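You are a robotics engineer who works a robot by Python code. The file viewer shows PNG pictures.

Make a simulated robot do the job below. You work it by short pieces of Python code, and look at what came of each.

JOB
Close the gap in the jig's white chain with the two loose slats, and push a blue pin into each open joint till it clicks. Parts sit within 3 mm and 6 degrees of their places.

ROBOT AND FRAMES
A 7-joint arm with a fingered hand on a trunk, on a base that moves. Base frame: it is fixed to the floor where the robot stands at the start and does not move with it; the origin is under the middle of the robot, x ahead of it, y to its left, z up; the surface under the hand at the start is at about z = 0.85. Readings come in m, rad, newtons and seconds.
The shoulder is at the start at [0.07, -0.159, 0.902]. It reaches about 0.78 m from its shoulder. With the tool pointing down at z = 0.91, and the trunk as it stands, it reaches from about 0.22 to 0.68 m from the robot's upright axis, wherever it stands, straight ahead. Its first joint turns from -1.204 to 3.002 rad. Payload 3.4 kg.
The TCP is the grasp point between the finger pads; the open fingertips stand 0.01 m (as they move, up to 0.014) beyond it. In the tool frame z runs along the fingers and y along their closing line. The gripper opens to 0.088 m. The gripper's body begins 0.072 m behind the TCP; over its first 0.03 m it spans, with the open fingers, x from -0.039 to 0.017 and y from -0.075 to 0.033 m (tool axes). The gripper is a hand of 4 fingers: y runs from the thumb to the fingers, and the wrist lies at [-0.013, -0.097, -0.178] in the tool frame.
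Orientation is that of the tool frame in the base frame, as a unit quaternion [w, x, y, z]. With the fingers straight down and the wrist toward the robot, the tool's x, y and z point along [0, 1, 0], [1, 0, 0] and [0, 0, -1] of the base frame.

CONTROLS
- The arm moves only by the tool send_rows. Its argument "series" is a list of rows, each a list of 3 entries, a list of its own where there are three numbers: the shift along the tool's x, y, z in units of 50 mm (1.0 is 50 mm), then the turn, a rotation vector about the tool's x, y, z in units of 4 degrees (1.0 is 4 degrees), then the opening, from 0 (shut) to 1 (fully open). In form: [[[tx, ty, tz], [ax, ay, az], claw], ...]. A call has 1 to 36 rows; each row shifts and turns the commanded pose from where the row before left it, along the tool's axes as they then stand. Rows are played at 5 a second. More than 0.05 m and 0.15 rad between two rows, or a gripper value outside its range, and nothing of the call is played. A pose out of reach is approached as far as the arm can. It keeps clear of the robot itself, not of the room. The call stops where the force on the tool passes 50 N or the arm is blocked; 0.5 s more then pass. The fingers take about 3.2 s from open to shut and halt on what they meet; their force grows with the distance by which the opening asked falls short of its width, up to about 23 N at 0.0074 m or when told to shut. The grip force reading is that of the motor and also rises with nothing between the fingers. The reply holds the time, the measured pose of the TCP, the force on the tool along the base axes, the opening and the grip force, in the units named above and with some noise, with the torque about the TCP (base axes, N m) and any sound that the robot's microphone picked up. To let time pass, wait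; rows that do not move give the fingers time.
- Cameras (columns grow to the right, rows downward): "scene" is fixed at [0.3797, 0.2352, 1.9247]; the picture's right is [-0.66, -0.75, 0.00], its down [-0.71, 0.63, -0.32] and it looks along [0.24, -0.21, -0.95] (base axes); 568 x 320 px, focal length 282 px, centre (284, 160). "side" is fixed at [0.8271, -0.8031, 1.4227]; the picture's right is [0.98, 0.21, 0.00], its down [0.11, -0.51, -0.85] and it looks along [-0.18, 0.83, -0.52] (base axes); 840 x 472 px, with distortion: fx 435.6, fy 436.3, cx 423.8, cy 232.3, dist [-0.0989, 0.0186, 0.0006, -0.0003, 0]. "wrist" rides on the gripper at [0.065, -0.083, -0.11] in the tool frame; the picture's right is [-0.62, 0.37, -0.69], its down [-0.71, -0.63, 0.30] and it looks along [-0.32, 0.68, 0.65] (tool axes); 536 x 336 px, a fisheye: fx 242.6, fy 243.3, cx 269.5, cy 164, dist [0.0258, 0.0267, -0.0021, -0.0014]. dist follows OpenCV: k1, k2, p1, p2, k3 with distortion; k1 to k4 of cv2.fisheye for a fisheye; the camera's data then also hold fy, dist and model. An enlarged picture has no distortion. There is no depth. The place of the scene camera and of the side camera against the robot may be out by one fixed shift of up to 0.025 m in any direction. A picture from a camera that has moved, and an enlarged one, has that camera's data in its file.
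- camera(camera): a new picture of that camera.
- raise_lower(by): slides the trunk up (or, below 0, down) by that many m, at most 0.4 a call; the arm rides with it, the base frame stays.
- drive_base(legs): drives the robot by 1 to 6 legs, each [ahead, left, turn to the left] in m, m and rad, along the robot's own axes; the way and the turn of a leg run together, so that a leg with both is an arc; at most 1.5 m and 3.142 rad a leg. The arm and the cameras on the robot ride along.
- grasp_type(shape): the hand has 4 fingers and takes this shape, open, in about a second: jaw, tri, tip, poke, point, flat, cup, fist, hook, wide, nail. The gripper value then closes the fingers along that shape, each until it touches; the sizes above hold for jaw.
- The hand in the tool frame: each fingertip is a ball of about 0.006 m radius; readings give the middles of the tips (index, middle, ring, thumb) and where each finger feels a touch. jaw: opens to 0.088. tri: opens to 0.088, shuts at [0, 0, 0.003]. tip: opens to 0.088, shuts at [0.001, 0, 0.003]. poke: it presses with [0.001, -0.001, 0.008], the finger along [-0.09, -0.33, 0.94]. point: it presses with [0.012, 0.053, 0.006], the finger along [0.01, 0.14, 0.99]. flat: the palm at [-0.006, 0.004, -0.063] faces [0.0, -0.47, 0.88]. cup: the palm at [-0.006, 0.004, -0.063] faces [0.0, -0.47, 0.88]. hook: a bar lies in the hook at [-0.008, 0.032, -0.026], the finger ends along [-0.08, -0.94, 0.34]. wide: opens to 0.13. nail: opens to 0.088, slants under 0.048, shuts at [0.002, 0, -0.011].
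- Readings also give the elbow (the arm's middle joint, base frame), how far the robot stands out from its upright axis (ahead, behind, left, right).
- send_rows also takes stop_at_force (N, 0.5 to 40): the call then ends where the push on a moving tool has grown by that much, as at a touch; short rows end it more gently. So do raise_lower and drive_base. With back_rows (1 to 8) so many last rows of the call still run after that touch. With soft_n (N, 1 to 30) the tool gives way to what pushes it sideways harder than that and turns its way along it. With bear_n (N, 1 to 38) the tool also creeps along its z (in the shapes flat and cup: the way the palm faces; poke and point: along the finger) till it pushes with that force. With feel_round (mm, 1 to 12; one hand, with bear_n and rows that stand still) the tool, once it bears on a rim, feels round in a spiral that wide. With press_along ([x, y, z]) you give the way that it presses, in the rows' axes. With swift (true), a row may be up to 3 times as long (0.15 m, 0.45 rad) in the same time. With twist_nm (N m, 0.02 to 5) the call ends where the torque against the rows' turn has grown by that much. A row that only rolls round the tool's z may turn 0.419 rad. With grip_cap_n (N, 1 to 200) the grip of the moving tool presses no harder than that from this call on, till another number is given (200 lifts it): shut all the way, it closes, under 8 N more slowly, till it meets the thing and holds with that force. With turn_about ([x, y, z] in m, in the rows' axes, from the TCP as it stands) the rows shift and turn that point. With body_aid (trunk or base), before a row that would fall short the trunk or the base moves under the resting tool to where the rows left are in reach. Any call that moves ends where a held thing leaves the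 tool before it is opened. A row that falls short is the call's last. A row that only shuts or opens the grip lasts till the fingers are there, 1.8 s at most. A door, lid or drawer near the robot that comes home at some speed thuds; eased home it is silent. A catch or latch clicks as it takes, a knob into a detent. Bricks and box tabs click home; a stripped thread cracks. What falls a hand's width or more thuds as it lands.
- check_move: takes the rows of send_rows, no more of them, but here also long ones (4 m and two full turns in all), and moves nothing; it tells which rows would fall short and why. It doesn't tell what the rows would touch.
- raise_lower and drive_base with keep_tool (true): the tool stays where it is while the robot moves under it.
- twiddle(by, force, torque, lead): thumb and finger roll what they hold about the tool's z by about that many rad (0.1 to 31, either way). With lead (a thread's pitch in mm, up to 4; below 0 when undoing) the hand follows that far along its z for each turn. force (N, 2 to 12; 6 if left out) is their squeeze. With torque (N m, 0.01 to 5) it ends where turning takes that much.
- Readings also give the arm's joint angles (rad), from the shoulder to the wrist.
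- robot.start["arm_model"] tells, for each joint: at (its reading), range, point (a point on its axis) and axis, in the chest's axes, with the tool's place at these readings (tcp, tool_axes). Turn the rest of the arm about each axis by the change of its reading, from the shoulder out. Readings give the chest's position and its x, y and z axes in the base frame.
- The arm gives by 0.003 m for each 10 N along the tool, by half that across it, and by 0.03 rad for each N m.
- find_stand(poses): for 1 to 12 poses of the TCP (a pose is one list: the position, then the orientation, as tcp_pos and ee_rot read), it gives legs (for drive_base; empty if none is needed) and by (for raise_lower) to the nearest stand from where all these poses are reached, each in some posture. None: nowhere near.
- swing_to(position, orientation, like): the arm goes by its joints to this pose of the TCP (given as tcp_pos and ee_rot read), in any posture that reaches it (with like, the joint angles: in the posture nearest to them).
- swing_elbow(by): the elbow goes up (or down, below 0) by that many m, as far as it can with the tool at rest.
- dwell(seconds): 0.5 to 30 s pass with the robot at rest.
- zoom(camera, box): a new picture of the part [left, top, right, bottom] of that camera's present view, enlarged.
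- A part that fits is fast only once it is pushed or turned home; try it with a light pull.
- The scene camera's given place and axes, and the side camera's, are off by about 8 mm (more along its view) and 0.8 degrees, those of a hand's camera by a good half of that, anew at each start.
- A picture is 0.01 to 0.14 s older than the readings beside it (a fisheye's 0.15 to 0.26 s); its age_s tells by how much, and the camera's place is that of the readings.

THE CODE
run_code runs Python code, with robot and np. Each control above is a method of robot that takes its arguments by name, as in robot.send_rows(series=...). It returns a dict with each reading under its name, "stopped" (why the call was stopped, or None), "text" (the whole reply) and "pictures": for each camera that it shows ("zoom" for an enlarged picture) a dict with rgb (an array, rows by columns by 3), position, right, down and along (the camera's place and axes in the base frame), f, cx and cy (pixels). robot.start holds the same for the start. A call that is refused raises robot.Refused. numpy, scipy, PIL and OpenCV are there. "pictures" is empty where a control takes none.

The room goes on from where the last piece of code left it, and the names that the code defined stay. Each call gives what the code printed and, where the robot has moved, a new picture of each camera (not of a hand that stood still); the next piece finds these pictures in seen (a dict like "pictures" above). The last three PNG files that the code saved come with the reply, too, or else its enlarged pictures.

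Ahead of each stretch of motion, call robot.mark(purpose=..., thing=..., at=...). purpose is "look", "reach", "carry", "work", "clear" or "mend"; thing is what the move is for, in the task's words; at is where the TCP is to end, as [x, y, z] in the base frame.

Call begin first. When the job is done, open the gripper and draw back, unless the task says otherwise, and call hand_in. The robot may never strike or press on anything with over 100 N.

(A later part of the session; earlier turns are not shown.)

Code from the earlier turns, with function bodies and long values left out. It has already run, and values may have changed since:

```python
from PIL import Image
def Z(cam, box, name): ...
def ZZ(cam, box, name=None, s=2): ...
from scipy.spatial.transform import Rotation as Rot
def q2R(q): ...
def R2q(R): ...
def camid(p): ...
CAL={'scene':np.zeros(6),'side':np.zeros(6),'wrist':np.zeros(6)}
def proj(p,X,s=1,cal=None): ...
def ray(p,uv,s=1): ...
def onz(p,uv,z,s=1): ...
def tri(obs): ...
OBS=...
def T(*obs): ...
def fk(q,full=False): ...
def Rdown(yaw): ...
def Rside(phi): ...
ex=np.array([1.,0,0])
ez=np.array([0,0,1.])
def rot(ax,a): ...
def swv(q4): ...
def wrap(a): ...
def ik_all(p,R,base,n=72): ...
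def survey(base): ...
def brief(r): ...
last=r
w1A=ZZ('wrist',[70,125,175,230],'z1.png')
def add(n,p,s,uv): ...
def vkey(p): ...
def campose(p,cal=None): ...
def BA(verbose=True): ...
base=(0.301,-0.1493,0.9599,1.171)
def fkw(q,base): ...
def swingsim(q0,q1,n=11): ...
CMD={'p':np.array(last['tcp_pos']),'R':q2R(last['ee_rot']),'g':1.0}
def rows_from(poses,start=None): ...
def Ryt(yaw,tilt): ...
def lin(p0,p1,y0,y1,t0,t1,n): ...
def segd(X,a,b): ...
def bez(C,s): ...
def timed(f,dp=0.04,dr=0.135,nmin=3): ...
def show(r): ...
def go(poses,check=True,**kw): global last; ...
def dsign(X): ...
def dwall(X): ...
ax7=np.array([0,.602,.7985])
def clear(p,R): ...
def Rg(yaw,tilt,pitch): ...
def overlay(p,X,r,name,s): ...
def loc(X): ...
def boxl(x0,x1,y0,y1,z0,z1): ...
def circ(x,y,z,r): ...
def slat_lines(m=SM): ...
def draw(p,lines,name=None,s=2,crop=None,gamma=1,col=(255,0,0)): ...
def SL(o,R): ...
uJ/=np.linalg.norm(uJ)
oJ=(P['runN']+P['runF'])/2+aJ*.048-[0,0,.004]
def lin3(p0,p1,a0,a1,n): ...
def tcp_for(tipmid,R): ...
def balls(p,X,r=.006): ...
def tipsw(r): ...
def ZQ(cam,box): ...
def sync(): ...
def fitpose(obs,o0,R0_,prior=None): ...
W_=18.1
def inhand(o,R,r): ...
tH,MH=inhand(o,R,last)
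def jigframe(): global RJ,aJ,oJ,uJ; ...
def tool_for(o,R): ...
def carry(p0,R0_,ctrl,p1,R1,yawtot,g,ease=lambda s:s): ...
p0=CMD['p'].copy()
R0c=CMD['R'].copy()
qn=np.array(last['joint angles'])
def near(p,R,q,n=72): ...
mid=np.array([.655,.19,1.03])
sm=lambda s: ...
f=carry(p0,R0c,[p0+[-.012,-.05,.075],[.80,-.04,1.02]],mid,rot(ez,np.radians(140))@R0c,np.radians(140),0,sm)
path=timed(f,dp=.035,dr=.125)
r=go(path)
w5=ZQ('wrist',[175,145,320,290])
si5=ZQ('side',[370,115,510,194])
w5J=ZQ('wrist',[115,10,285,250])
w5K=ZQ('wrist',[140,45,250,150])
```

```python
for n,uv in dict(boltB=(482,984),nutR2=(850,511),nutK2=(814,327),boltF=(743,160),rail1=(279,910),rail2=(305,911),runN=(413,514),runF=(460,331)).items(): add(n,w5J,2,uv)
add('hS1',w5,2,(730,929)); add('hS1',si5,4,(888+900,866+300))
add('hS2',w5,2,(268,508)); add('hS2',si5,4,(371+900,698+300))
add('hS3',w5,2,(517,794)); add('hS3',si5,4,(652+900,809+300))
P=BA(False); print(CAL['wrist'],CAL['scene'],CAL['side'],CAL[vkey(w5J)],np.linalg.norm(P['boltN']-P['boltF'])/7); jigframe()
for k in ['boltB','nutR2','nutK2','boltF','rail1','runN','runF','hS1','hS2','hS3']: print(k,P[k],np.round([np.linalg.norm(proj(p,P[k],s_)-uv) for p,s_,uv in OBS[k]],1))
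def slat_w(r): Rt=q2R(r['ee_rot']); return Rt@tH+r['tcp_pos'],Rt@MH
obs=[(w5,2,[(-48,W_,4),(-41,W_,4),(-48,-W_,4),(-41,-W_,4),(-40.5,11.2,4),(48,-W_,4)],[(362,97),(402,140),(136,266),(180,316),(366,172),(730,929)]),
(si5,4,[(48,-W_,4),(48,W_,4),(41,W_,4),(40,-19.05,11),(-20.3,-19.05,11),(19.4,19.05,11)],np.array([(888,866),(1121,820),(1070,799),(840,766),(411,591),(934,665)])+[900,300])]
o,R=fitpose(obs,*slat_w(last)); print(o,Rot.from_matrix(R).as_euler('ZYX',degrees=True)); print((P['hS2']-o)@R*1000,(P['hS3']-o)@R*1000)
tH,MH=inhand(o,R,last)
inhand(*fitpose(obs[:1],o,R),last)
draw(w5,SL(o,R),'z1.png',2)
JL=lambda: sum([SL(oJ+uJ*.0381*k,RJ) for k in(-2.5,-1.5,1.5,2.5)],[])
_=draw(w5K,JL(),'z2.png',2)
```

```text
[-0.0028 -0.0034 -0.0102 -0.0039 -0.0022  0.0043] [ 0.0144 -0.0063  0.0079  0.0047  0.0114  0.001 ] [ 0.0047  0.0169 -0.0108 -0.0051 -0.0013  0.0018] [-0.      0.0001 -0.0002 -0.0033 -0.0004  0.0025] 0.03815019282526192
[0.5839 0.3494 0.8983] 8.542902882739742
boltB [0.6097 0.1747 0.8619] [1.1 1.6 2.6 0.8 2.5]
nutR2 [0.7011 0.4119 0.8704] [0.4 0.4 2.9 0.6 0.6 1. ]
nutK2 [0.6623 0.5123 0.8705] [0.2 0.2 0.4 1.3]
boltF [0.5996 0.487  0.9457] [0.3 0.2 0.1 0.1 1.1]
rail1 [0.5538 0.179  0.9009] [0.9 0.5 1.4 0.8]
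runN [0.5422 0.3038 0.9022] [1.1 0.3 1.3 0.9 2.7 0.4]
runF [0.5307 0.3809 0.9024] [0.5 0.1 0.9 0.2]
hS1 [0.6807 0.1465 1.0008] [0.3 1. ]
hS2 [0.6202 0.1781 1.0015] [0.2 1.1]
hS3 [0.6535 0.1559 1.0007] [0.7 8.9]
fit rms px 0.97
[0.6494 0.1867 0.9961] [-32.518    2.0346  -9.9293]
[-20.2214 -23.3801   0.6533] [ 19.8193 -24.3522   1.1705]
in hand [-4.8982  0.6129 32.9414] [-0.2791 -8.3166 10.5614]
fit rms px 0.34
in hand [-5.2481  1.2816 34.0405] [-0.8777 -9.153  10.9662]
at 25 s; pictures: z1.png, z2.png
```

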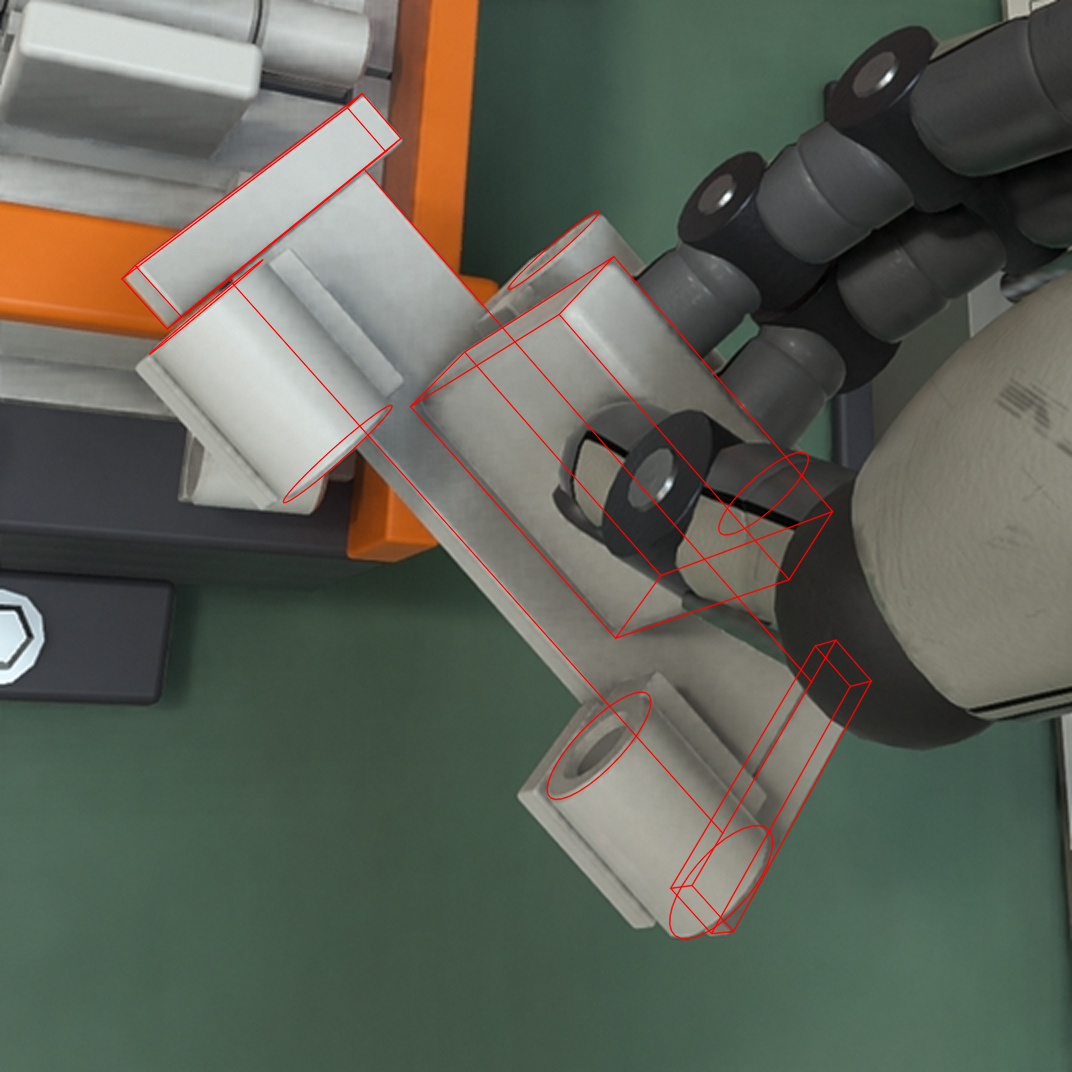

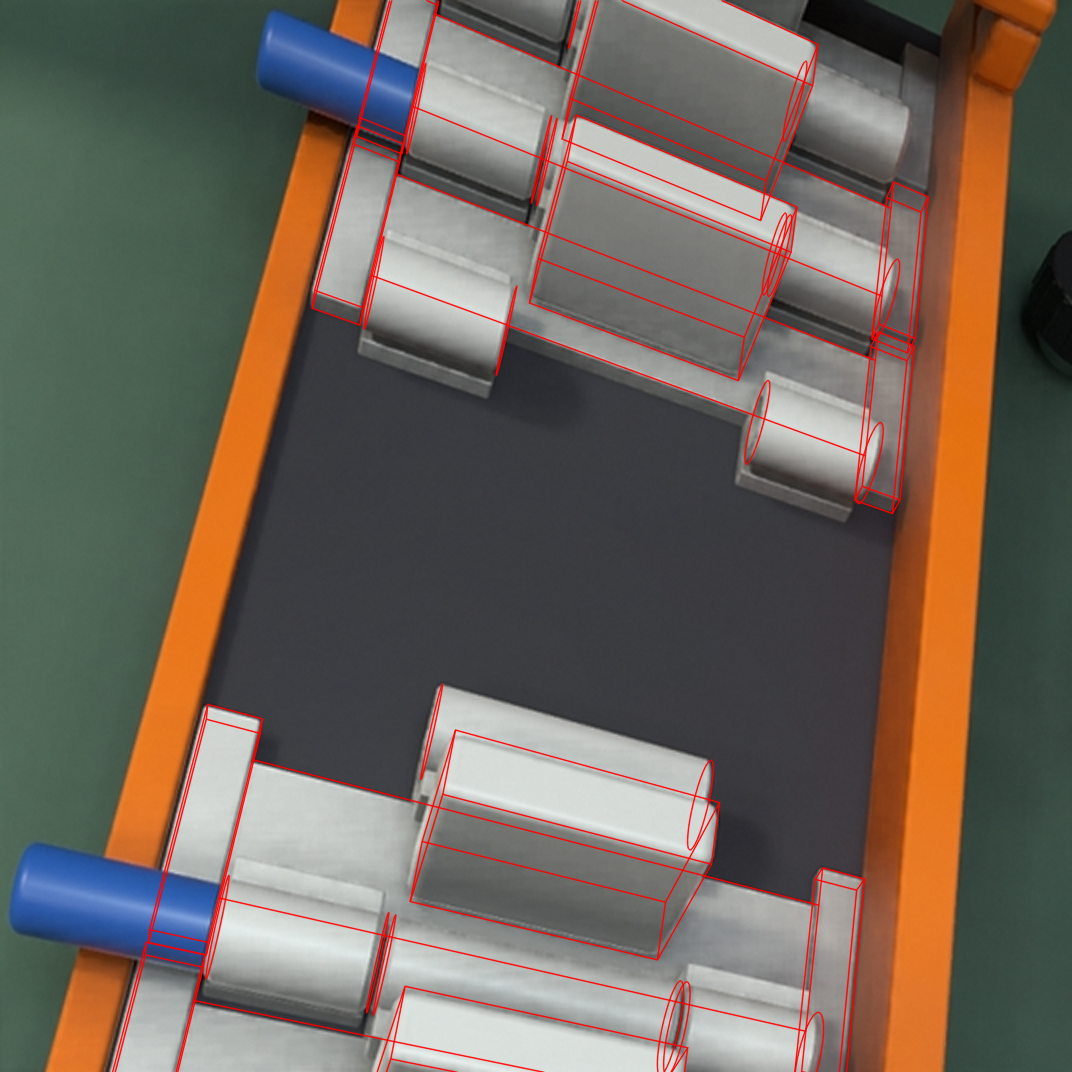

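```python
OBS.pop('hS3')
qn=np.array(last['joint angles']); rr=[]
for sl in (-.019,.019):
  p1,R1=tool_for(oJ+uJ*sl+[0,0,.055],RJ); o_,L=ik_all(p1,R1,base,72); rr=[]
  for m,q,e in o_:
    if m<0.3: continue
    W=[fkw(qn+(q-qn)*t,base) for t in np.linspace(0,1,15)]
    ps=np.array([w[0] for w in W]); ln=np.linalg.norm(np.diff(ps,axis=0),axis=1).sum()
    u=(ps[-1]-ps[0]); u/=np.linalg.norm(u); dev=np.linalg.norm(np.cross(ps-ps[0],u),axis=1).max()
    zmin=min(min((l@w[1].T+w[0])[:,2].min() for l in SL(tH,MH)) for w in W)
    rr.append((ln,dev,zmin,m,q))
  rr.sort(key=lambda x:x[0]); print(sl,L,np.linalg.norm(p1-CMD['p']))
  for x in rr[:8]: print('   ',np.round(x[:4],3),np.round(x[4],2))
  swingsim(qn,rr[0][4])
```

```text
-0.019 0.47003986147849247 0.1614017899882614
    [0.214 0.053 0.953 0.309] [ 2.28 -0.09  0.21  1.43  0.83 -0.6  -1.36]
    [0.224 0.059 0.953 0.366] [ 2.26 -0.04  0.27  1.43  0.7  -0.56 -1.28]
    [0.236 0.066 0.953 0.421] [ 2.24  0.02  0.34  1.43  0.56 -0.53 -1.2 ]
    [0.25  0.074 0.953 0.475] [ 2.22  0.07  0.4   1.43  0.41 -0.5  -1.09]
    [0.266 0.082 0.953 0.528] [ 2.2   0.13  0.47  1.43  0.24 -0.48 -0.98]
    [0.282 0.09  0.953 0.579] [ 2.17  0.18  0.54  1.43  0.07 -0.47 -0.86]
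    [0.3   0.098 0.953 0.628] [ 2.14  0.23  0.61  1.43 -0.11 -0.47 -0.74]
    [0.317 0.106 0.953 0.674] [ 2.1   0.27  0.68  1.43 -0.28 -0.49 -0.62]
0.0 tcp [0.652 0.19  1.03 ] z [-0.25 -0.07 -0.97] cam [0.591 0.146 1.162] wr [0.673 0.107 1.214] el [ 0.733 -0.175  1.27 ]
0.1 tcp [0.657 0.223 1.023] z [-0.22  0.02 -0.98] cam [0.591 0.17  1.149] wr [0.67  0.126 1.201] el [ 0.727 -0.15   1.282]
0.2 tcp [0.66  0.254 1.018] z [-0.18  0.09 -0.98] cam [0.59  0.19  1.138] wr [0.668 0.143 1.188] el [ 0.718 -0.127  1.292]
0.3 tcp [0.659 0.281 1.014] z [-0.16  0.16 -0.97] cam [0.589 0.207 1.127] wr [0.667 0.159 1.176] el [ 0.707 -0.104  1.302]
0.4 tcp [0.655 0.304 1.011] z [-0.15  0.21 -0.97] cam [0.586 0.219 1.118] wr [0.666 0.173 1.166] el [ 0.693 -0.082  1.31 ]
0.5 tcp [0.647 0.322 1.009] z [-0.15  0.23 -0.96] cam [0.583 0.228 1.11 ] wr [0.666 0.186 1.158] el [ 0.678 -0.061  1.317]
0.6 tcp [0.636 0.335 1.006] z [-0.16  0.24 -0.96] cam [0.58  0.233 1.104] wr [0.666 0.198 1.152] el [ 0.66  -0.041  1.322]
0.7 tcp [0.622 0.343 1.001] z [-0.17  0.21 -0.96] cam [0.577 0.236 1.1  ] wr [0.665 0.211 1.15 ] el [ 0.641 -0.022  1.327]
0.8 tcp [0.609 0.344 0.996] z [-0.18  0.16 -0.97] cam [0.574 0.236 1.099] wr [0.664 0.223 1.15 ] el [ 0.621 -0.005  1.329]
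0.9 tcp [0.597 0.339 0.991] z [-0.17  0.07 -0.98] cam [0.572 0.235 1.1  ] wr [0.661 0.236 1.154] el [0.599 0.01  1.331]
1.0 tcp [0.587 0.33  0.986] z [-0.14 -0.04 -0.99] cam [0.569 0.234 1.104] wr [0.655 0.249 1.16 ] el [0.576 0.024 1.33 ]
0.019 0.5027610943386933 0.1968950877985533
    [0.272 0.076 0.953 0.313] [ 2.16 -0.09  0.3   1.21  0.57 -0.61 -1.12]
    [0.282 0.081 0.953 0.361] [ 2.14 -0.04  0.37  1.21  0.44 -0.59 -1.04]
    [0.294 0.087 0.953 0.408] [ 2.12  0.01  0.44  1.21  0.3  -0.57 -0.96]
    [0.307 0.094 0.953 0.453] [ 2.1   0.05  0.51  1.21  0.15 -0.56 -0.87]
    [0.32  0.1   0.953 0.496] [ 2.07  0.09  0.59  1.21  0.   -0.56 -0.78]
    [0.335 0.107 0.953 0.537] [ 2.04  0.14  0.66  1.21 -0.15 -0.56 -0.69]
    [0.349 0.113 0.953 0.576] [ 2.01  0.17  0.74  1.21 -0.3  -0.57 -0.6 ]
    [0.364 0.119 0.953 0.612] [ 1.97  0.21  0.82  1.21 -0.44 -0.59 -0.52]
0.0 tcp [0.652 0.19  1.03 ] z [-0.25 -0.07 -0.97] cam [0.591 0.146 1.162] wr [0.673 0.107 1.214] el [ 0.733 -0.175  1.27 ]
0.1 tcp [0.666 0.229 1.025] z [-0.21  0.04 -0.98] cam [0.597 0.176 1.15 ] wr [0.675 0.129 1.201] el [ 0.728 -0.149  1.28 ]
0.2 tcp [0.675 0.266 1.023] z [-0.17  0.14 -0.98] cam [0.602 0.201 1.14 ] wr [0.677 0.148 1.189] el [ 0.719 -0.124  1.288]
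0.3 tcp [0.679 0.298 1.022] z [-0.15  0.22 -0.97] cam [0.603 0.222 1.131] wr [0.678 0.167 1.177] el [ 0.709 -0.1    1.295]
0.4 tcp [0.675 0.327 1.022] z [-0.14  0.28 -0.95] cam [0.602 0.238 1.123] wr [0.679 0.185 1.167] el [ 0.696 -0.076  1.3  ]
0.5 tcp [0.666 0.35  1.022] z [-0.14  0.31 -0.94] cam [0.599 0.251 1.116] wr [0.68  0.202 1.16 ] el [ 0.682 -0.054  1.304]
0.6 tcp [0.651 0.367 1.019] z [-0.16  0.31 -0.94] cam [0.594 0.259 1.111] wr [0.678 0.219 1.155] el [ 0.666 -0.032  1.307]
0.7 tcp [0.632 0.377 1.013] z [-0.19  0.28 -0.94] cam [0.587 0.265 1.106] wr [0.676 0.235 1.152] el [ 0.647 -0.012  1.308]
0.8 tcp [0.613 0.38  1.005] z [-0.2   0.2  -0.96] cam [0.58  0.268 1.103] wr [0.67  0.252 1.152] el [0.628 0.006 1.307]
0.9 tcp [0.595 0.376 0.996] z [-0.18  0.09 -0.98] cam [0.572 0.27  1.102] wr [0.662 0.269 1.155] el [0.607 0.023 1.305]
1.0 tcp [0.581 0.367 0.986] z [-0.14 -0.04 -0.99] cam [0.563 0.272 1.104] wr [0.649 0.287 1.16 ] el [0.585 0.038 1.302]
at 25 s; pictures: none, as the robot has not moved
```

```python
SLOT4=lambda: oJ-uJ*.01905
SLOT5=lambda: oJ+uJ*.01905
p1,R1=tool_for(SLOT4()+[0,0,.055],RJ)
robot.mark(purpose='carry',thing='far loose slat',at=tool_for(SLOT4(),RJ)[0].tolist())
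def swing(p,R,like):
    global last
    r=robot.swing_to(position=list(map(float,p)),orientation=list(map(float,R2q(R))),like=list(map(float,like))); last=r
    CMD.update(p=np.array(p),R=R); show(r); return r
r=swing(p1,R1,[2.22,0.07,0.4,1.43,0.41,-0.5,-1.09]); st6=r
w6=ZQ('wrist',[175,145,320,290]); _=draw(w6,SL(*slat_w(last)),'z1.png',2,gamma=1.2)
w6J=ZQ('wrist',[60,60,330,336]); _=draw(w6J,JL(),'z2.png',2,gamma=1.2)
si6=ZQ('side',[360,115,500,194]); _=draw(si6,SL(*slat_w(last)),'z3.png',4,(900,300,2200,1500),gamma=.8)
```

```text
Traceback (most recent call last):
  File "code36", line 10, in <module>
    r=swing(p1,R1,[2.22,0.07,0.4,1.43,0.41,-0.5,-1.09]); st6=r
  File "code36", line 8, in swing
    r=robot.swing_to(position=list(map(float,p)),orientation=list(map(float,R2q(R))),like=list(map(float,like))); last=r
Refused: it found no way there; nothing moved
at 25 s; pictures: scene, wrist, side
```

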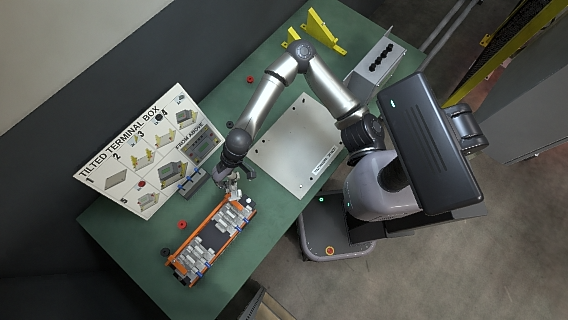

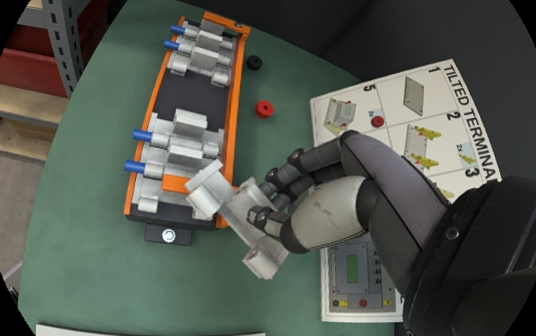

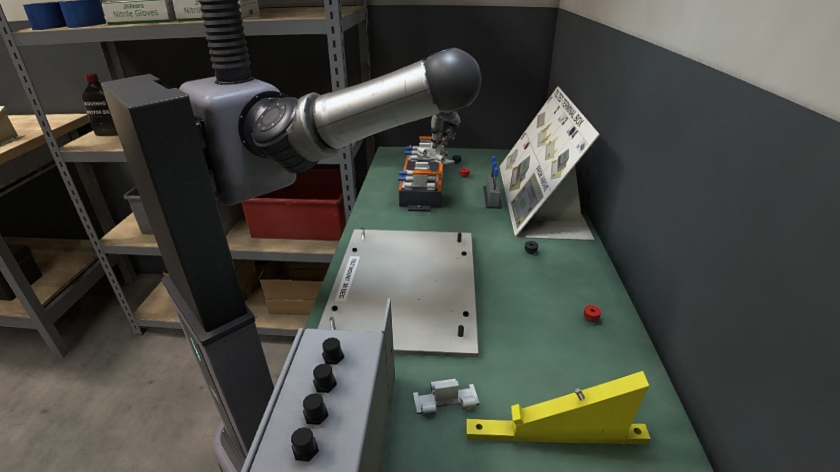

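```python
print(p1,R2q(R1),np.linalg.det(R1))
print(robot.check_move(series=rows_from([(p1,R1,0)]))['text'])
o_,L=ik_all(p1,R1,base,72); cands=[]
for m,q,e in o_:
    if m<0.55 or q[5]>0: continue
    W=[fkw(qn+(q-qn)*t,base) for t in np.linspace(0,1,15)]
    ps=np.array([w[0] for w in W]); u=(ps[-1]-ps[0]); u/=np.linalg.norm(u); dev=np.linalg.norm(np.cross(ps-ps[0],u),axis=1).max()
    zmin=min(min((l@w[1].T+w[0])[:,2].min() for l in SL(tH,MH)) for w in W)
    cands.append((dev,zmin,q))
cands.sort(key=lambda x:x[0])
for c in cands: print(np.round(c[:2],3),np.round(c[2],2))
ok=False
for dev,zmin,q in cands[::2]:
    if zmin<0.95 or dev>0.16: continue
    try:
        r=swing(p1,R1,q); ok=True; break
    except robot.Refused as e: print(np.round(q,2),e)
```

```text
[0.587  0.3297 0.9866] [np.float64(-0.07202781222471756), np.float64(-0.16566866350452641), np.float64(0.983516546462086), np.float64(-0.007816075360205751)] 0.9999999999999996
would fall short: row 1 (row 1: joint 7 at its end (1 is at the shoulder); short by 0.026 m and 0.122 rad; another posture of the arm reaches the last pose; with body_aid the robot looks for a place from which the rows are in reach)
fingertips at the last pose, as now bent (base frame): [[0.577, 0.338, 0.983], [0.591, 0.341, 0.983], [0.614, 0.336, 1.037], [0.587, 0.323, 0.986]]
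[0.09  0.953] [ 2.17  0.18  0.54  1.43  0.07 -0.47 -0.86]
[0.098 0.953] [ 2.14  0.23  0.61  1.43 -0.11 -0.47 -0.74]
[0.106 0.953] [ 2.1   0.27  0.68  1.43 -0.28 -0.49 -0.62]
[0.113 0.953] [ 2.06  0.32  0.76  1.43 -0.45 -0.51 -0.51]
[0.12  0.953] [ 2.02  0.36  0.84  1.43 -0.6  -0.53 -0.41]
[0.126 0.953] [ 1.97  0.39  0.92  1.43 -0.74 -0.57 -0.33]
[0.132 0.953] [ 1.92  0.43  1.01  1.43 -0.86 -0.61 -0.26]
[0.137 0.953] [ 1.86  0.46  1.1   1.43 -0.98 -0.65 -0.2 ]
[0.143 0.953] [ 1.8   0.48  1.19  1.43 -1.08 -0.7  -0.15]
[0.148 0.953] [ 1.74  0.5   1.28  1.43 -1.17 -0.75 -0.12]
[0.154 0.953] [ 1.67  0.51  1.38  1.43 -1.26 -0.8  -0.09]
[0.16  0.953] [ 1.61  0.52  1.48  1.43 -1.34 -0.86 -0.07]
[0.166 0.953] [ 1.54  0.52  1.58  1.43 -1.42 -0.91 -0.06]
[0.173 0.953] [ 1.47  0.52  1.68  1.43 -1.49 -0.97 -0.05]
[0.181 0.953] [ 1.41  0.51  1.77  1.43 -1.56 -1.02 -0.04]
[0.189 0.953] [ 1.34  0.5   1.87  1.43 -1.62 -1.08 -0.05]
[0.198 0.953] [ 1.28  0.48  1.96  1.43 -1.69 -1.14 -0.05]
[ 2.17  0.18  0.54  1.43  0.07 -0.47 -0.86] it found no way there; nothing moved
[ 2.1   0.27  0.68  1.43 -0.28 -0.49 -0.62] it found no way there; nothing moved
[ 2.02  0.36  0.84  1.43 -0.6  -0.53 -0.41] it found no way there; nothing moved
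[ 1.92  0.43  1.01  1.43 -0.86 -0.61 -0.26] it found no way there; nothing moved
[ 1.8   0.48  1.19  1.43 -1.08 -0.7  -0.15] it found no way there; nothing moved
[ 1.67  0.51  1.38  1.43 -1.26 -0.8  -0.09] it found no way there; nothing moved
at 25 s; pictures: scene, wrist, side
```

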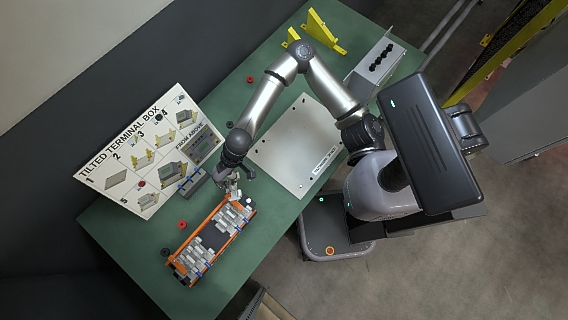

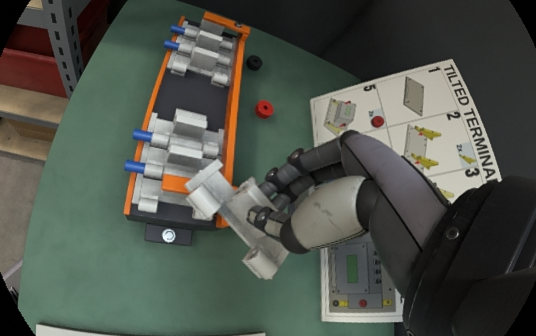

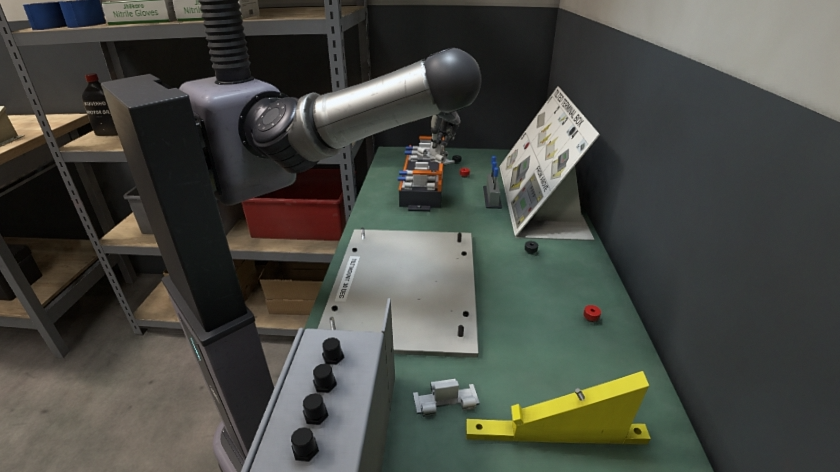

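```python
def swing_cands(p1,R1,qn,sign=-1,mmin=0.35,held=None):
    o_,L=ik_all(p1,R1,base,48); cands=[]
    for m,q,e in o_:
        if m<mmin or q[5]*sign<0: continue
        W=[fkw(qn+(q-qn)*t,base) for t in np.linspace(0,1,15)]
        ps=np.array([w[0] for w in W]); u=(ps[-1]-ps[0]); u/=np.linalg.norm(u); dev=np.linalg.norm(np.cross(ps-ps[0],u),axis=1).max()
        cands.append((dev,ps[:,2].min(),q))
    return sorted(cands,key=lambda x:x[0])
ok=False
for hz in (.08,.10,.125):
    p1,R1=tool_for(SLOT4()+[0,0,hz],RJ)
    for dev,zmin,q in swing_cands(p1,R1,qn)[:9:2]:
        if dev>0.16: continue
        try:
            r=swing(p1,R1,q); ok=True; break
        except robot.Refused as e: print(hz,round(dev,3),np.round(q,2),e)
    if ok: break
```

```text
0.08 0.062 [ 2.31 -0.02  0.29  1.43  0.62 -0.59 -1.19] it found no way there; nothing moved
0.08 0.083 [ 2.24  0.15  0.49  1.43  0.17 -0.52 -0.9 ] it found no way there; nothing moved
0.08 0.104 [ 2.14  0.29  0.71  1.43 -0.32 -0.54 -0.57] it found no way there; nothing moved
0.08 0.122 [ 2.    0.41  0.95  1.43 -0.75 -0.62 -0.3 ] it found no way there; nothing moved
0.08 0.136 [ 1.83  0.49  1.22  1.43 -1.07 -0.75 -0.14] it found no way there; nothing moved
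0.1 0.063 [ 2.35  0.    0.31  1.42  0.55 -0.61 -1.12] it found no way there; nothing moved
0.1 0.082 [ 2.28  0.16  0.52  1.42  0.11 -0.56 -0.84] it found no way there; nothing moved
0.1 0.101 [ 2.17  0.3   0.74  1.42 -0.35 -0.58 -0.53] it found no way there; nothing moved
0.1 0.116 [ 2.03  0.41  0.98  1.42 -0.75 -0.67 -0.28] it found no way there; nothing moved
0.1 0.128 [ 1.86  0.49  1.25  1.42 -1.07 -0.8  -0.13] it found no way there; nothing moved
0.125 0.065 [ 2.39  0.02  0.34  1.41  0.48 -0.65 -1.04] it found no way there; nothing moved
0.125 0.081 [ 2.31  0.17  0.54  1.41  0.06 -0.61 -0.77] it found no way there; nothing moved
0.125 0.095 [ 2.2   0.31  0.76  1.41 -0.37 -0.64 -0.49] it found no way there; nothing moved
0.125 0.106 [ 2.06  0.42  1.01  1.41 -0.75 -0.72 -0.27] it found no way there; nothing moved
0.125 0.114 [ 1.89  0.49  1.29  1.41 -1.05 -0.85 -0.12] it found no way there; nothing moved
at 25 s; pictures: scene, wrist, side
```

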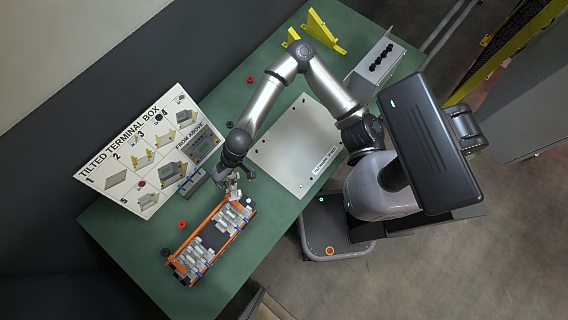

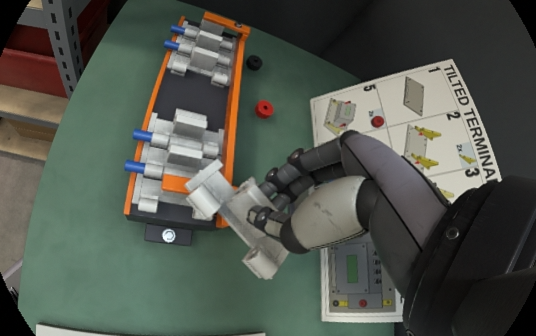

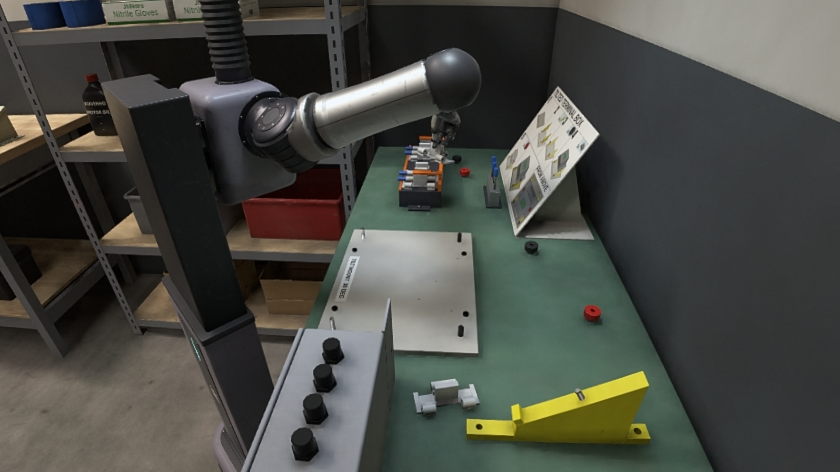

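```python
import time
p1,R1=tool_for(SLOT4()+[0,0,.055],RJ); pc,Rc=CMD['p'].copy(),CMD['R'].copy()
def bump_path(amp,axis_ang,n=14,skew=1.0):
    rv=Rot.from_matrix(Rc.T@R1).as_rotvec(); out=[]
    ax=np.cos(axis_ang)*ex+np.sin(axis_ang)*np.cross(ax7,ex)
    for s in np.linspace(0,1,n+1)[1:]:
        b=np.sin(np.pi*s**skew)
        out.append((bez([pc,(pc+p1)/2+[0,.02,.03],p1],s),Rc@rot(rv,s)@rot(ax,-np.radians(amp)*b),0))
    return out
tail=[(p1-[0,0,.055],R1,0),(p1,R1,0),(np.array([.72,0.0,1.05]),R1,0)]
t0=time.time()
for ang in (-80,-60,-40,-20,0,20,40,60,80):
    line=[]
    for amp in (15,22,29,36,43):
        t=robot.check_move(series=rows_from(bump_path(amp,np.radians(ang))+tail))['text'].split('\n')[0]
        line.append('OK' if 'every' in t else t[t.find('(')+1:t.find(' at its')][:24])
    print(ang,line)
print(time.time()-t0)
```

```text
-80 ['row 8: joint 7', 'row 7: joint 7', 'row 6: joint 3, 7', 'row 4: joint 7', 'row 4: joint 7']
-60 ['row 9: joint 7', 'row 7: joint 7', 'row 6: joint 7', 'row 5: joint 7', 'row 5: joint 3, 7']
-40 ['row 10: joint 7', 'row 9: joint 7', 'row 7: joint 7', 'row 6: joint 7', 'row 5: joint 7']
-20 ['row 12: joint 7', 'OK', 'OK', 'OK', 'OK']
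0 ['OK', 'OK', 'OK', 'OK', 'OK']
20 ['OK', 'OK', 'OK', 'OK', 'OK']
40 ['OK', 'OK', 'OK', 'OK', 'OK']
60 ['row 14: joint 7', 'OK', 'OK', 'OK', 'OK']
80 ['row 14: joint 7', 'row 14: joint 7', 'row 14: joint 7', 'row 14: joint 7', 'OK']
26.642693281173706
at 25 s; pictures: scene, wrist, side
```

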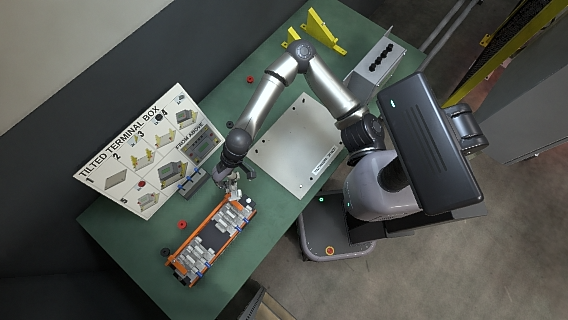

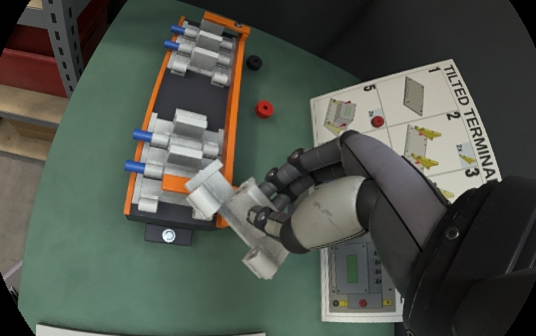

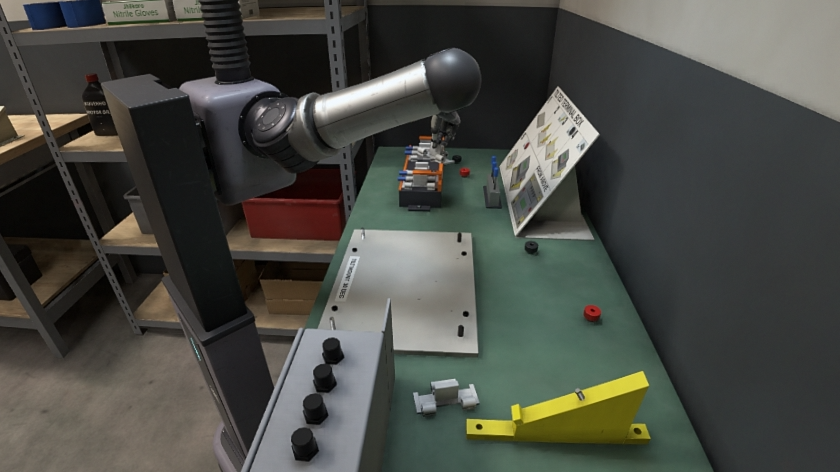

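```python
path=bump_path(22,np.radians(15),14)
print([round(min((l@R.T+p)[:,2].min() for l in SL(tH,MH)),3) for p,R,g in path], max(np.linalg.norm(x[1]) for x in rows_from(path))*np.radians(4))
r=go(path); st6=r
w6=ZQ('wrist',[175,145,320,290]); _=draw(w6,SL(*slat_w(last)),'z1.png',2,gamma=1.2)
w6J=ZQ('wrist',[60,60,330,336]); _=draw(w6J,JL(),'z2.png',2,gamma=1.2)
si6=ZQ('side',[360,115,500,194]); _=draw(si6,SL(*slat_w(last)),'z3.png',4,(900,300,2200,1500),gamma=.8)
```

```text
[np.float64(0.995), np.float64(0.996), np.float64(0.995), np.float64(0.993), np.float64(0.991), np.float64(0.988), np.float64(0.985), np.float64(0.982), np.float64(0.978), np.float64(0.974), np.float64(0.969), np.float64(0.964), np.float64(0.959), np.float64(0.953)] 0.10392155808175563
t 29.1 stopped: None tcp [0.5861, 0.3298, 0.9847] cmd [0.587  0.3297 0.9866] rot err deg [-0.24 -0.16 -0.18]
  F [-0.8, -0.8, -0.5] T [-0.01, 0.01, 0.02] w 0.0106 gf 23.2 q [2.283, -0.098, 0.206, 1.435, 0.834, -0.593, -1.351] elbow [0.576, 0.024, 1.3293]
   fingertips: [[0.0066, 0.0096, 0.0018], [-0.0051, 0.0089, 0.0009], [-0.0209, -0.003, -0.0552], [0.0021, -0.0074, 0.0011]]
   touch: [[0.0081, 0.007, 0.0025], [-0.0036, 0.0061, 0.0023], -, [0.0022, -0.0043, 0.0008]]
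   joints allow a turn about the tool's z of: [0.349, -1.047]
at 29 s; pictures: scene, wrist, side, z1.png, z2.png, z3.png
```

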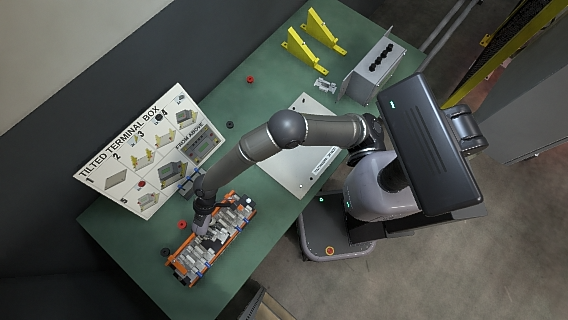

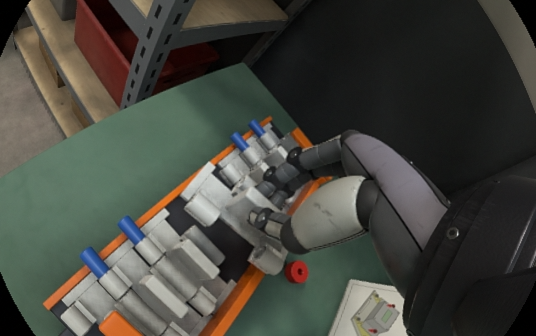

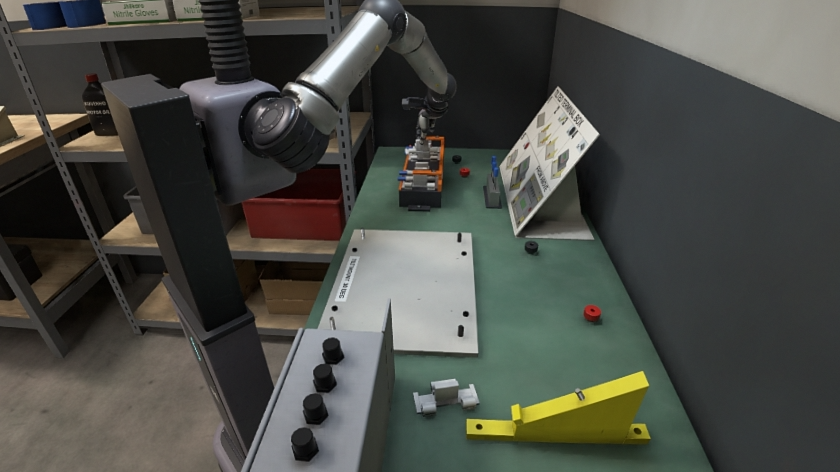

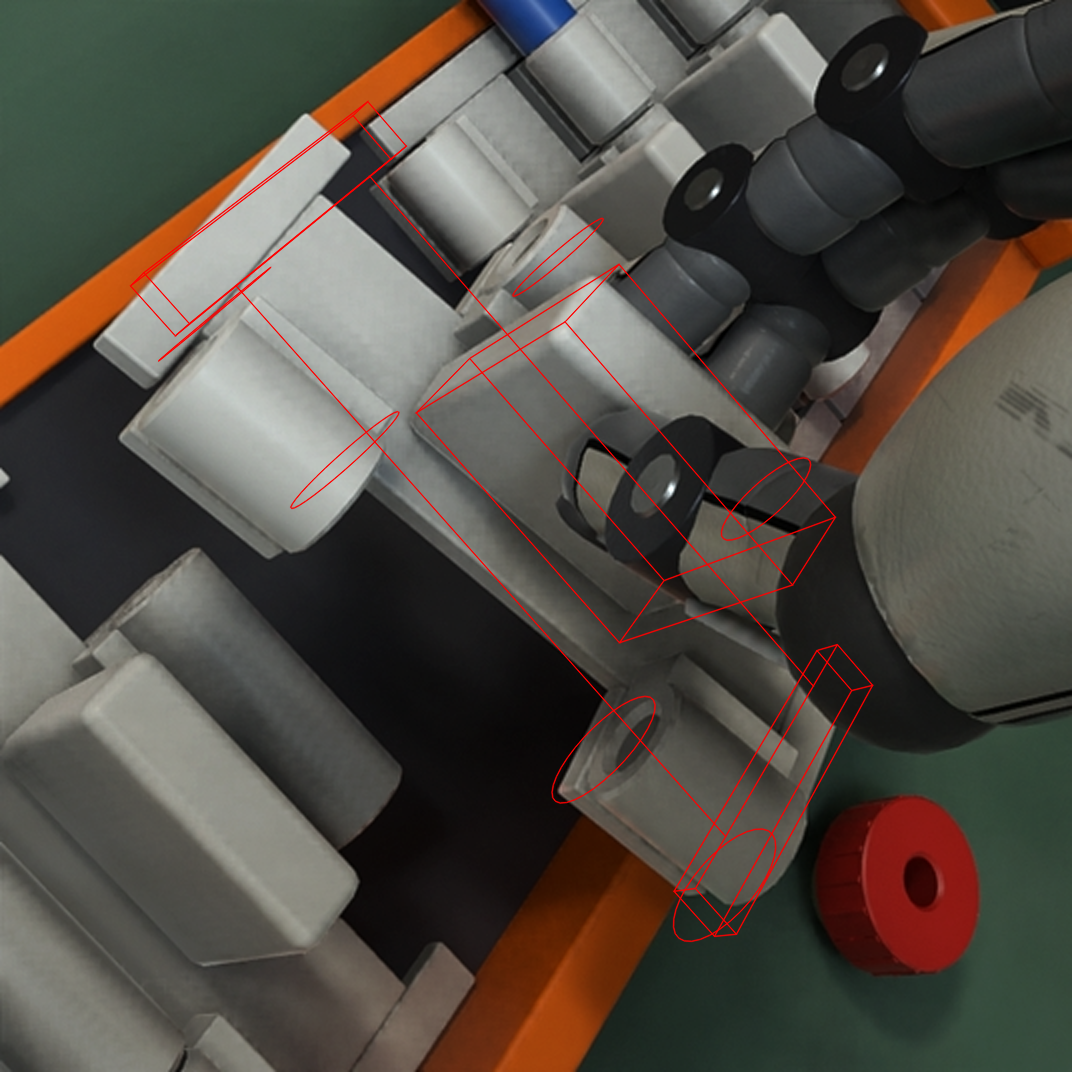

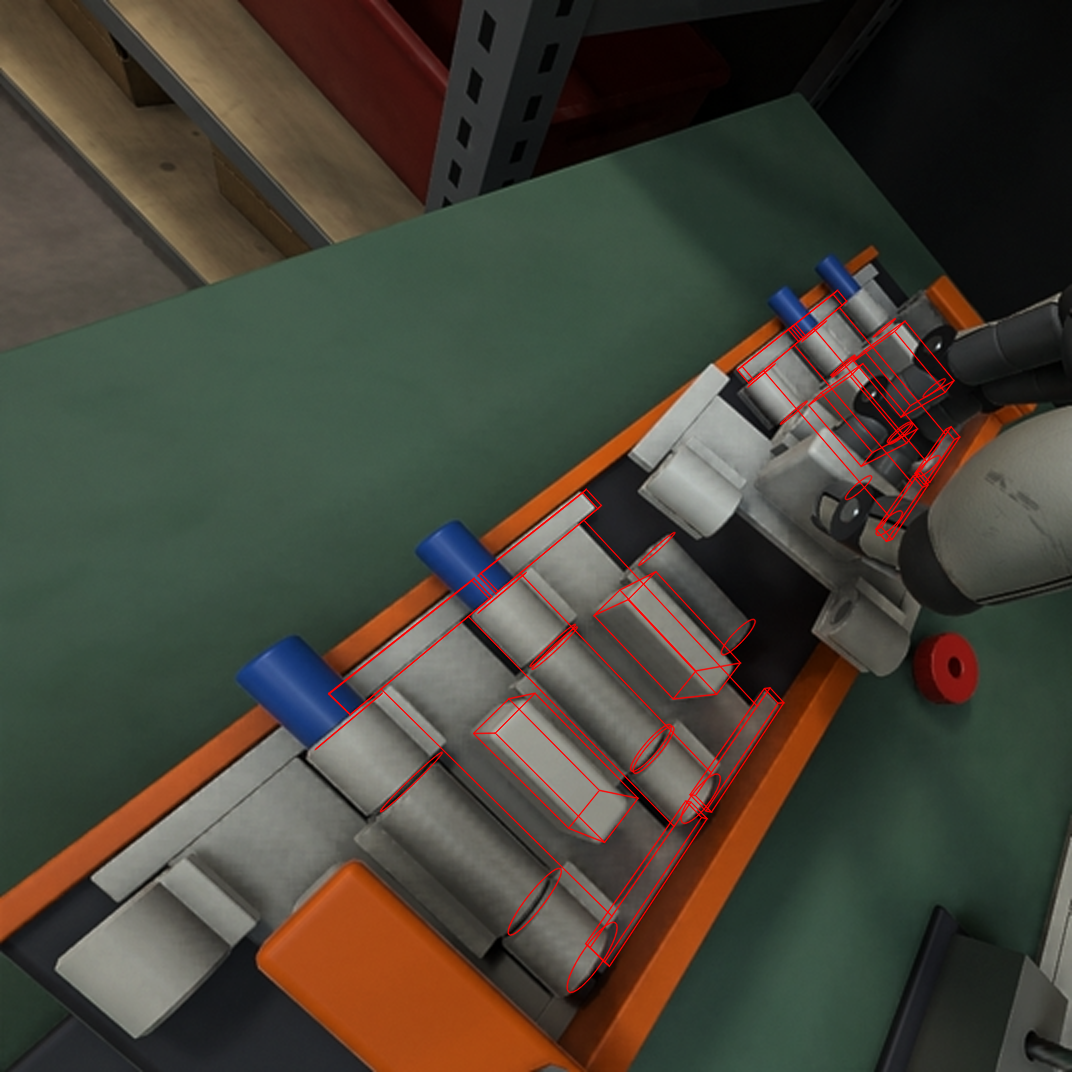

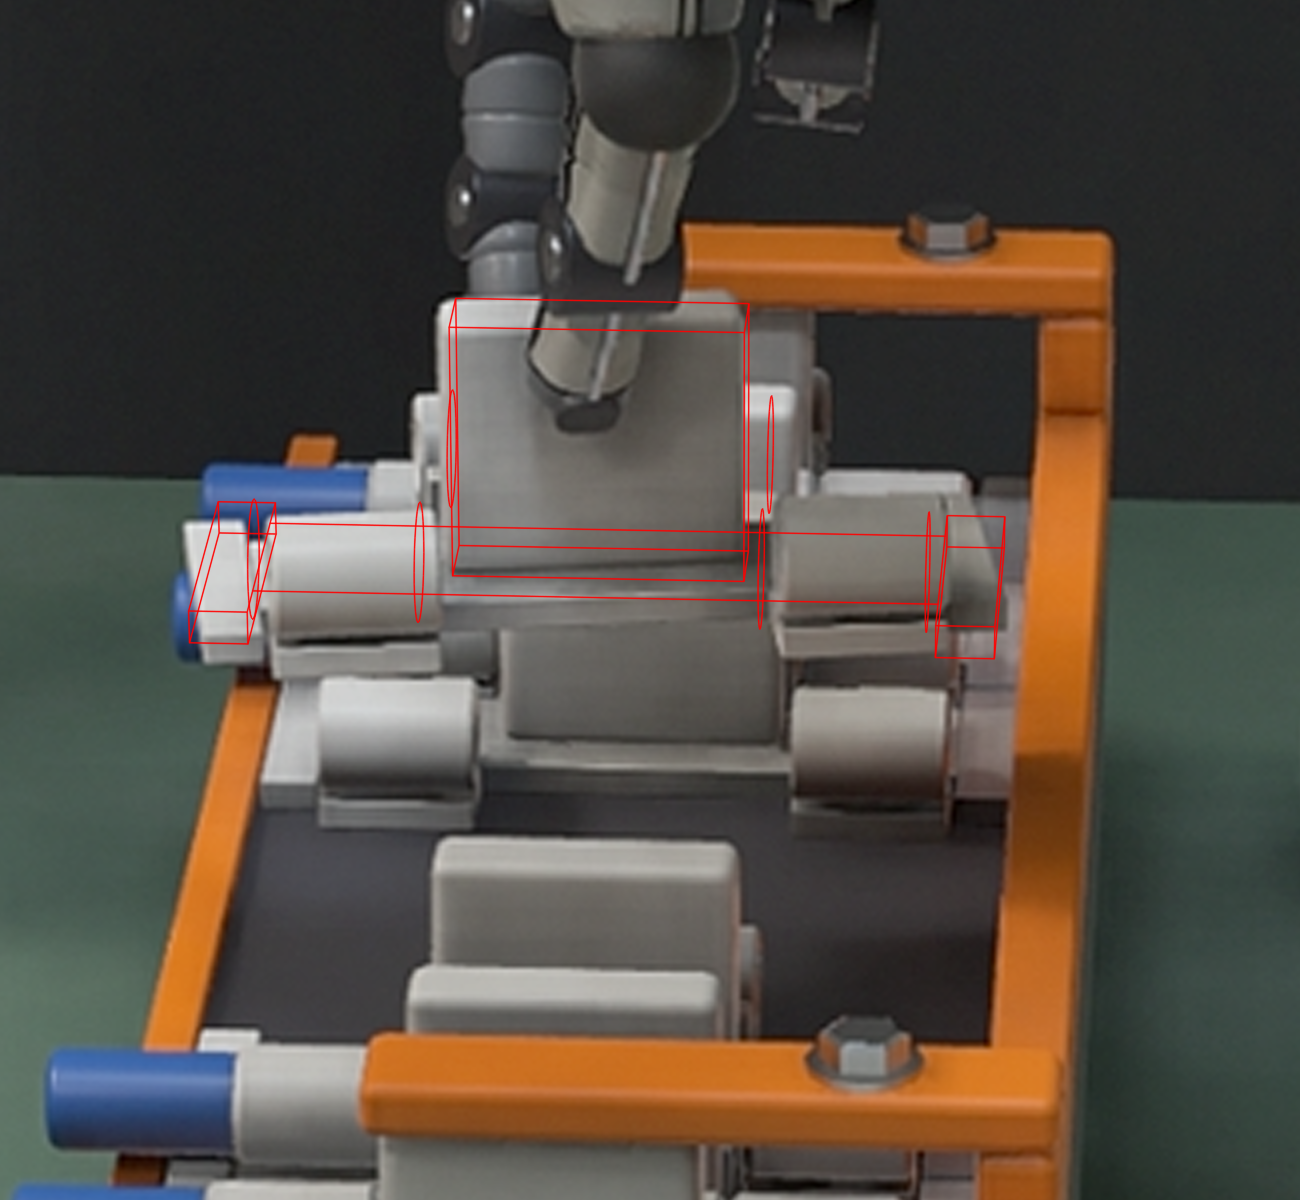

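```python
obs=[(w6,2,[(-48,W_,4),(-41,W_,4),(-48,-W_,4),(-41,-W_,4),(-40.5,11.2,4),(20.3,-19.05,11),(20.3,-24,0),(-20.3,-24,0),(-40,-24,0)],[(307,114),(350,154),(103,334),(153,374),(324,195),(626,741),(558,791),(271,558),(119,436)]),
(si6,4,[(-48,W_,4),(-48,-W_,0),(48,-W_,0),(-40,-24,0),(-20.3,-24,0),(20.3,-24,0)],np.array([(184,523),(203,663),(1007,627),(276,679),(441,670),(783,658)])+[900,300])]
def rel(o,R,o0=None): 
    o0=SLOT4() if o0 is None else o0
    print('rel to slot mm',((o-o0)@RJ*1000).round(2),'deg',Rot.from_matrix(RJ.T@R).as_rotvec(degrees=True).round(2))
for n,uv in dict(nutR2=(955,666),runN=(581,494),runF=(736,374)).items(): add(n,w6J,2,uv)
add('runF',w6,2,(369,121)); add('runN2',w6,2,(474,980)); add('runN2',w5K,2,(861,878)); add('runN2',w1A,2,(800,261)); add('runN',w5K,2,(206,705)); add('runF',w5K,2,(315,292))
P=BA(False); print(CAL['wrist'],CAL[vkey(w6)]); jigframe()
o,R=fitpose(obs,*slat_w(last)); rel(o,R); tH,MH=inhand(o,R,last)
rel(*fitpose(obs[:1],o,R))
r=robot.dwell(seconds=1.5); last=r; show(r)
w7=ZQ('wrist',[175,145,320,290])
Image.fromarray(np.dstack([w6['rgb'][...,1],w7['rgb'][...,1],w7['rgb'][...,1]])).resize((1072,1072),Image.LANCZOS).save('z1.png')
```

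```text
[-0.0029 -0.003  -0.0098 -0.0035 -0.0019  0.0033] [ 0.0005 -0.0002  0.0002  0.      0.0017  0.0004]
[0.5839 0.3484 0.8981] 8.615468130134573
fit rms px 1.32
rel to slot mm [-1.    1.64 53.43] deg [ 0.17 -0.77  8.36]
in hand [-4.5649  1.2749 32.8325] [-0.0347 -8.9998  1.9358]
fit rms px 1.32
rel to slot mm [-0.84  1.75 53.71] deg [ 0.94 -1.59  8.16]
t 30.6 stopped: None tcp [0.5863, 0.33, 0.9847] cmd [0.587  0.3297 0.9866] rot err deg [-0.26 -0.05 -0.18]
  F [-0.1, -0.7, -1.3] T [0.0, -0.03, -0.01] w 0.0109 gf 22.7 q [2.283, -0.098, 0.206, 1.435, 0.834, -0.592, -1.353] elbow [0.576, 0.024, 1.3293]
   mean force: [0.21, -0.15, -0.52]
   fingertips: [[0.0066, 0.0099, 0.0029], [-0.0051, 0.0089, 0.0009], [-0.0209, -0.003, -0.0552], [0.0023, -0.0072, 0.0009]]
   touch: [[0.008, 0.0068, 0.0031], [-0.0035, 0.0051, 0.0033], -, [0.0024, -0.0042, 0.0004]]
at 31 s; pictures: scene, wrist, side, z1.png
```

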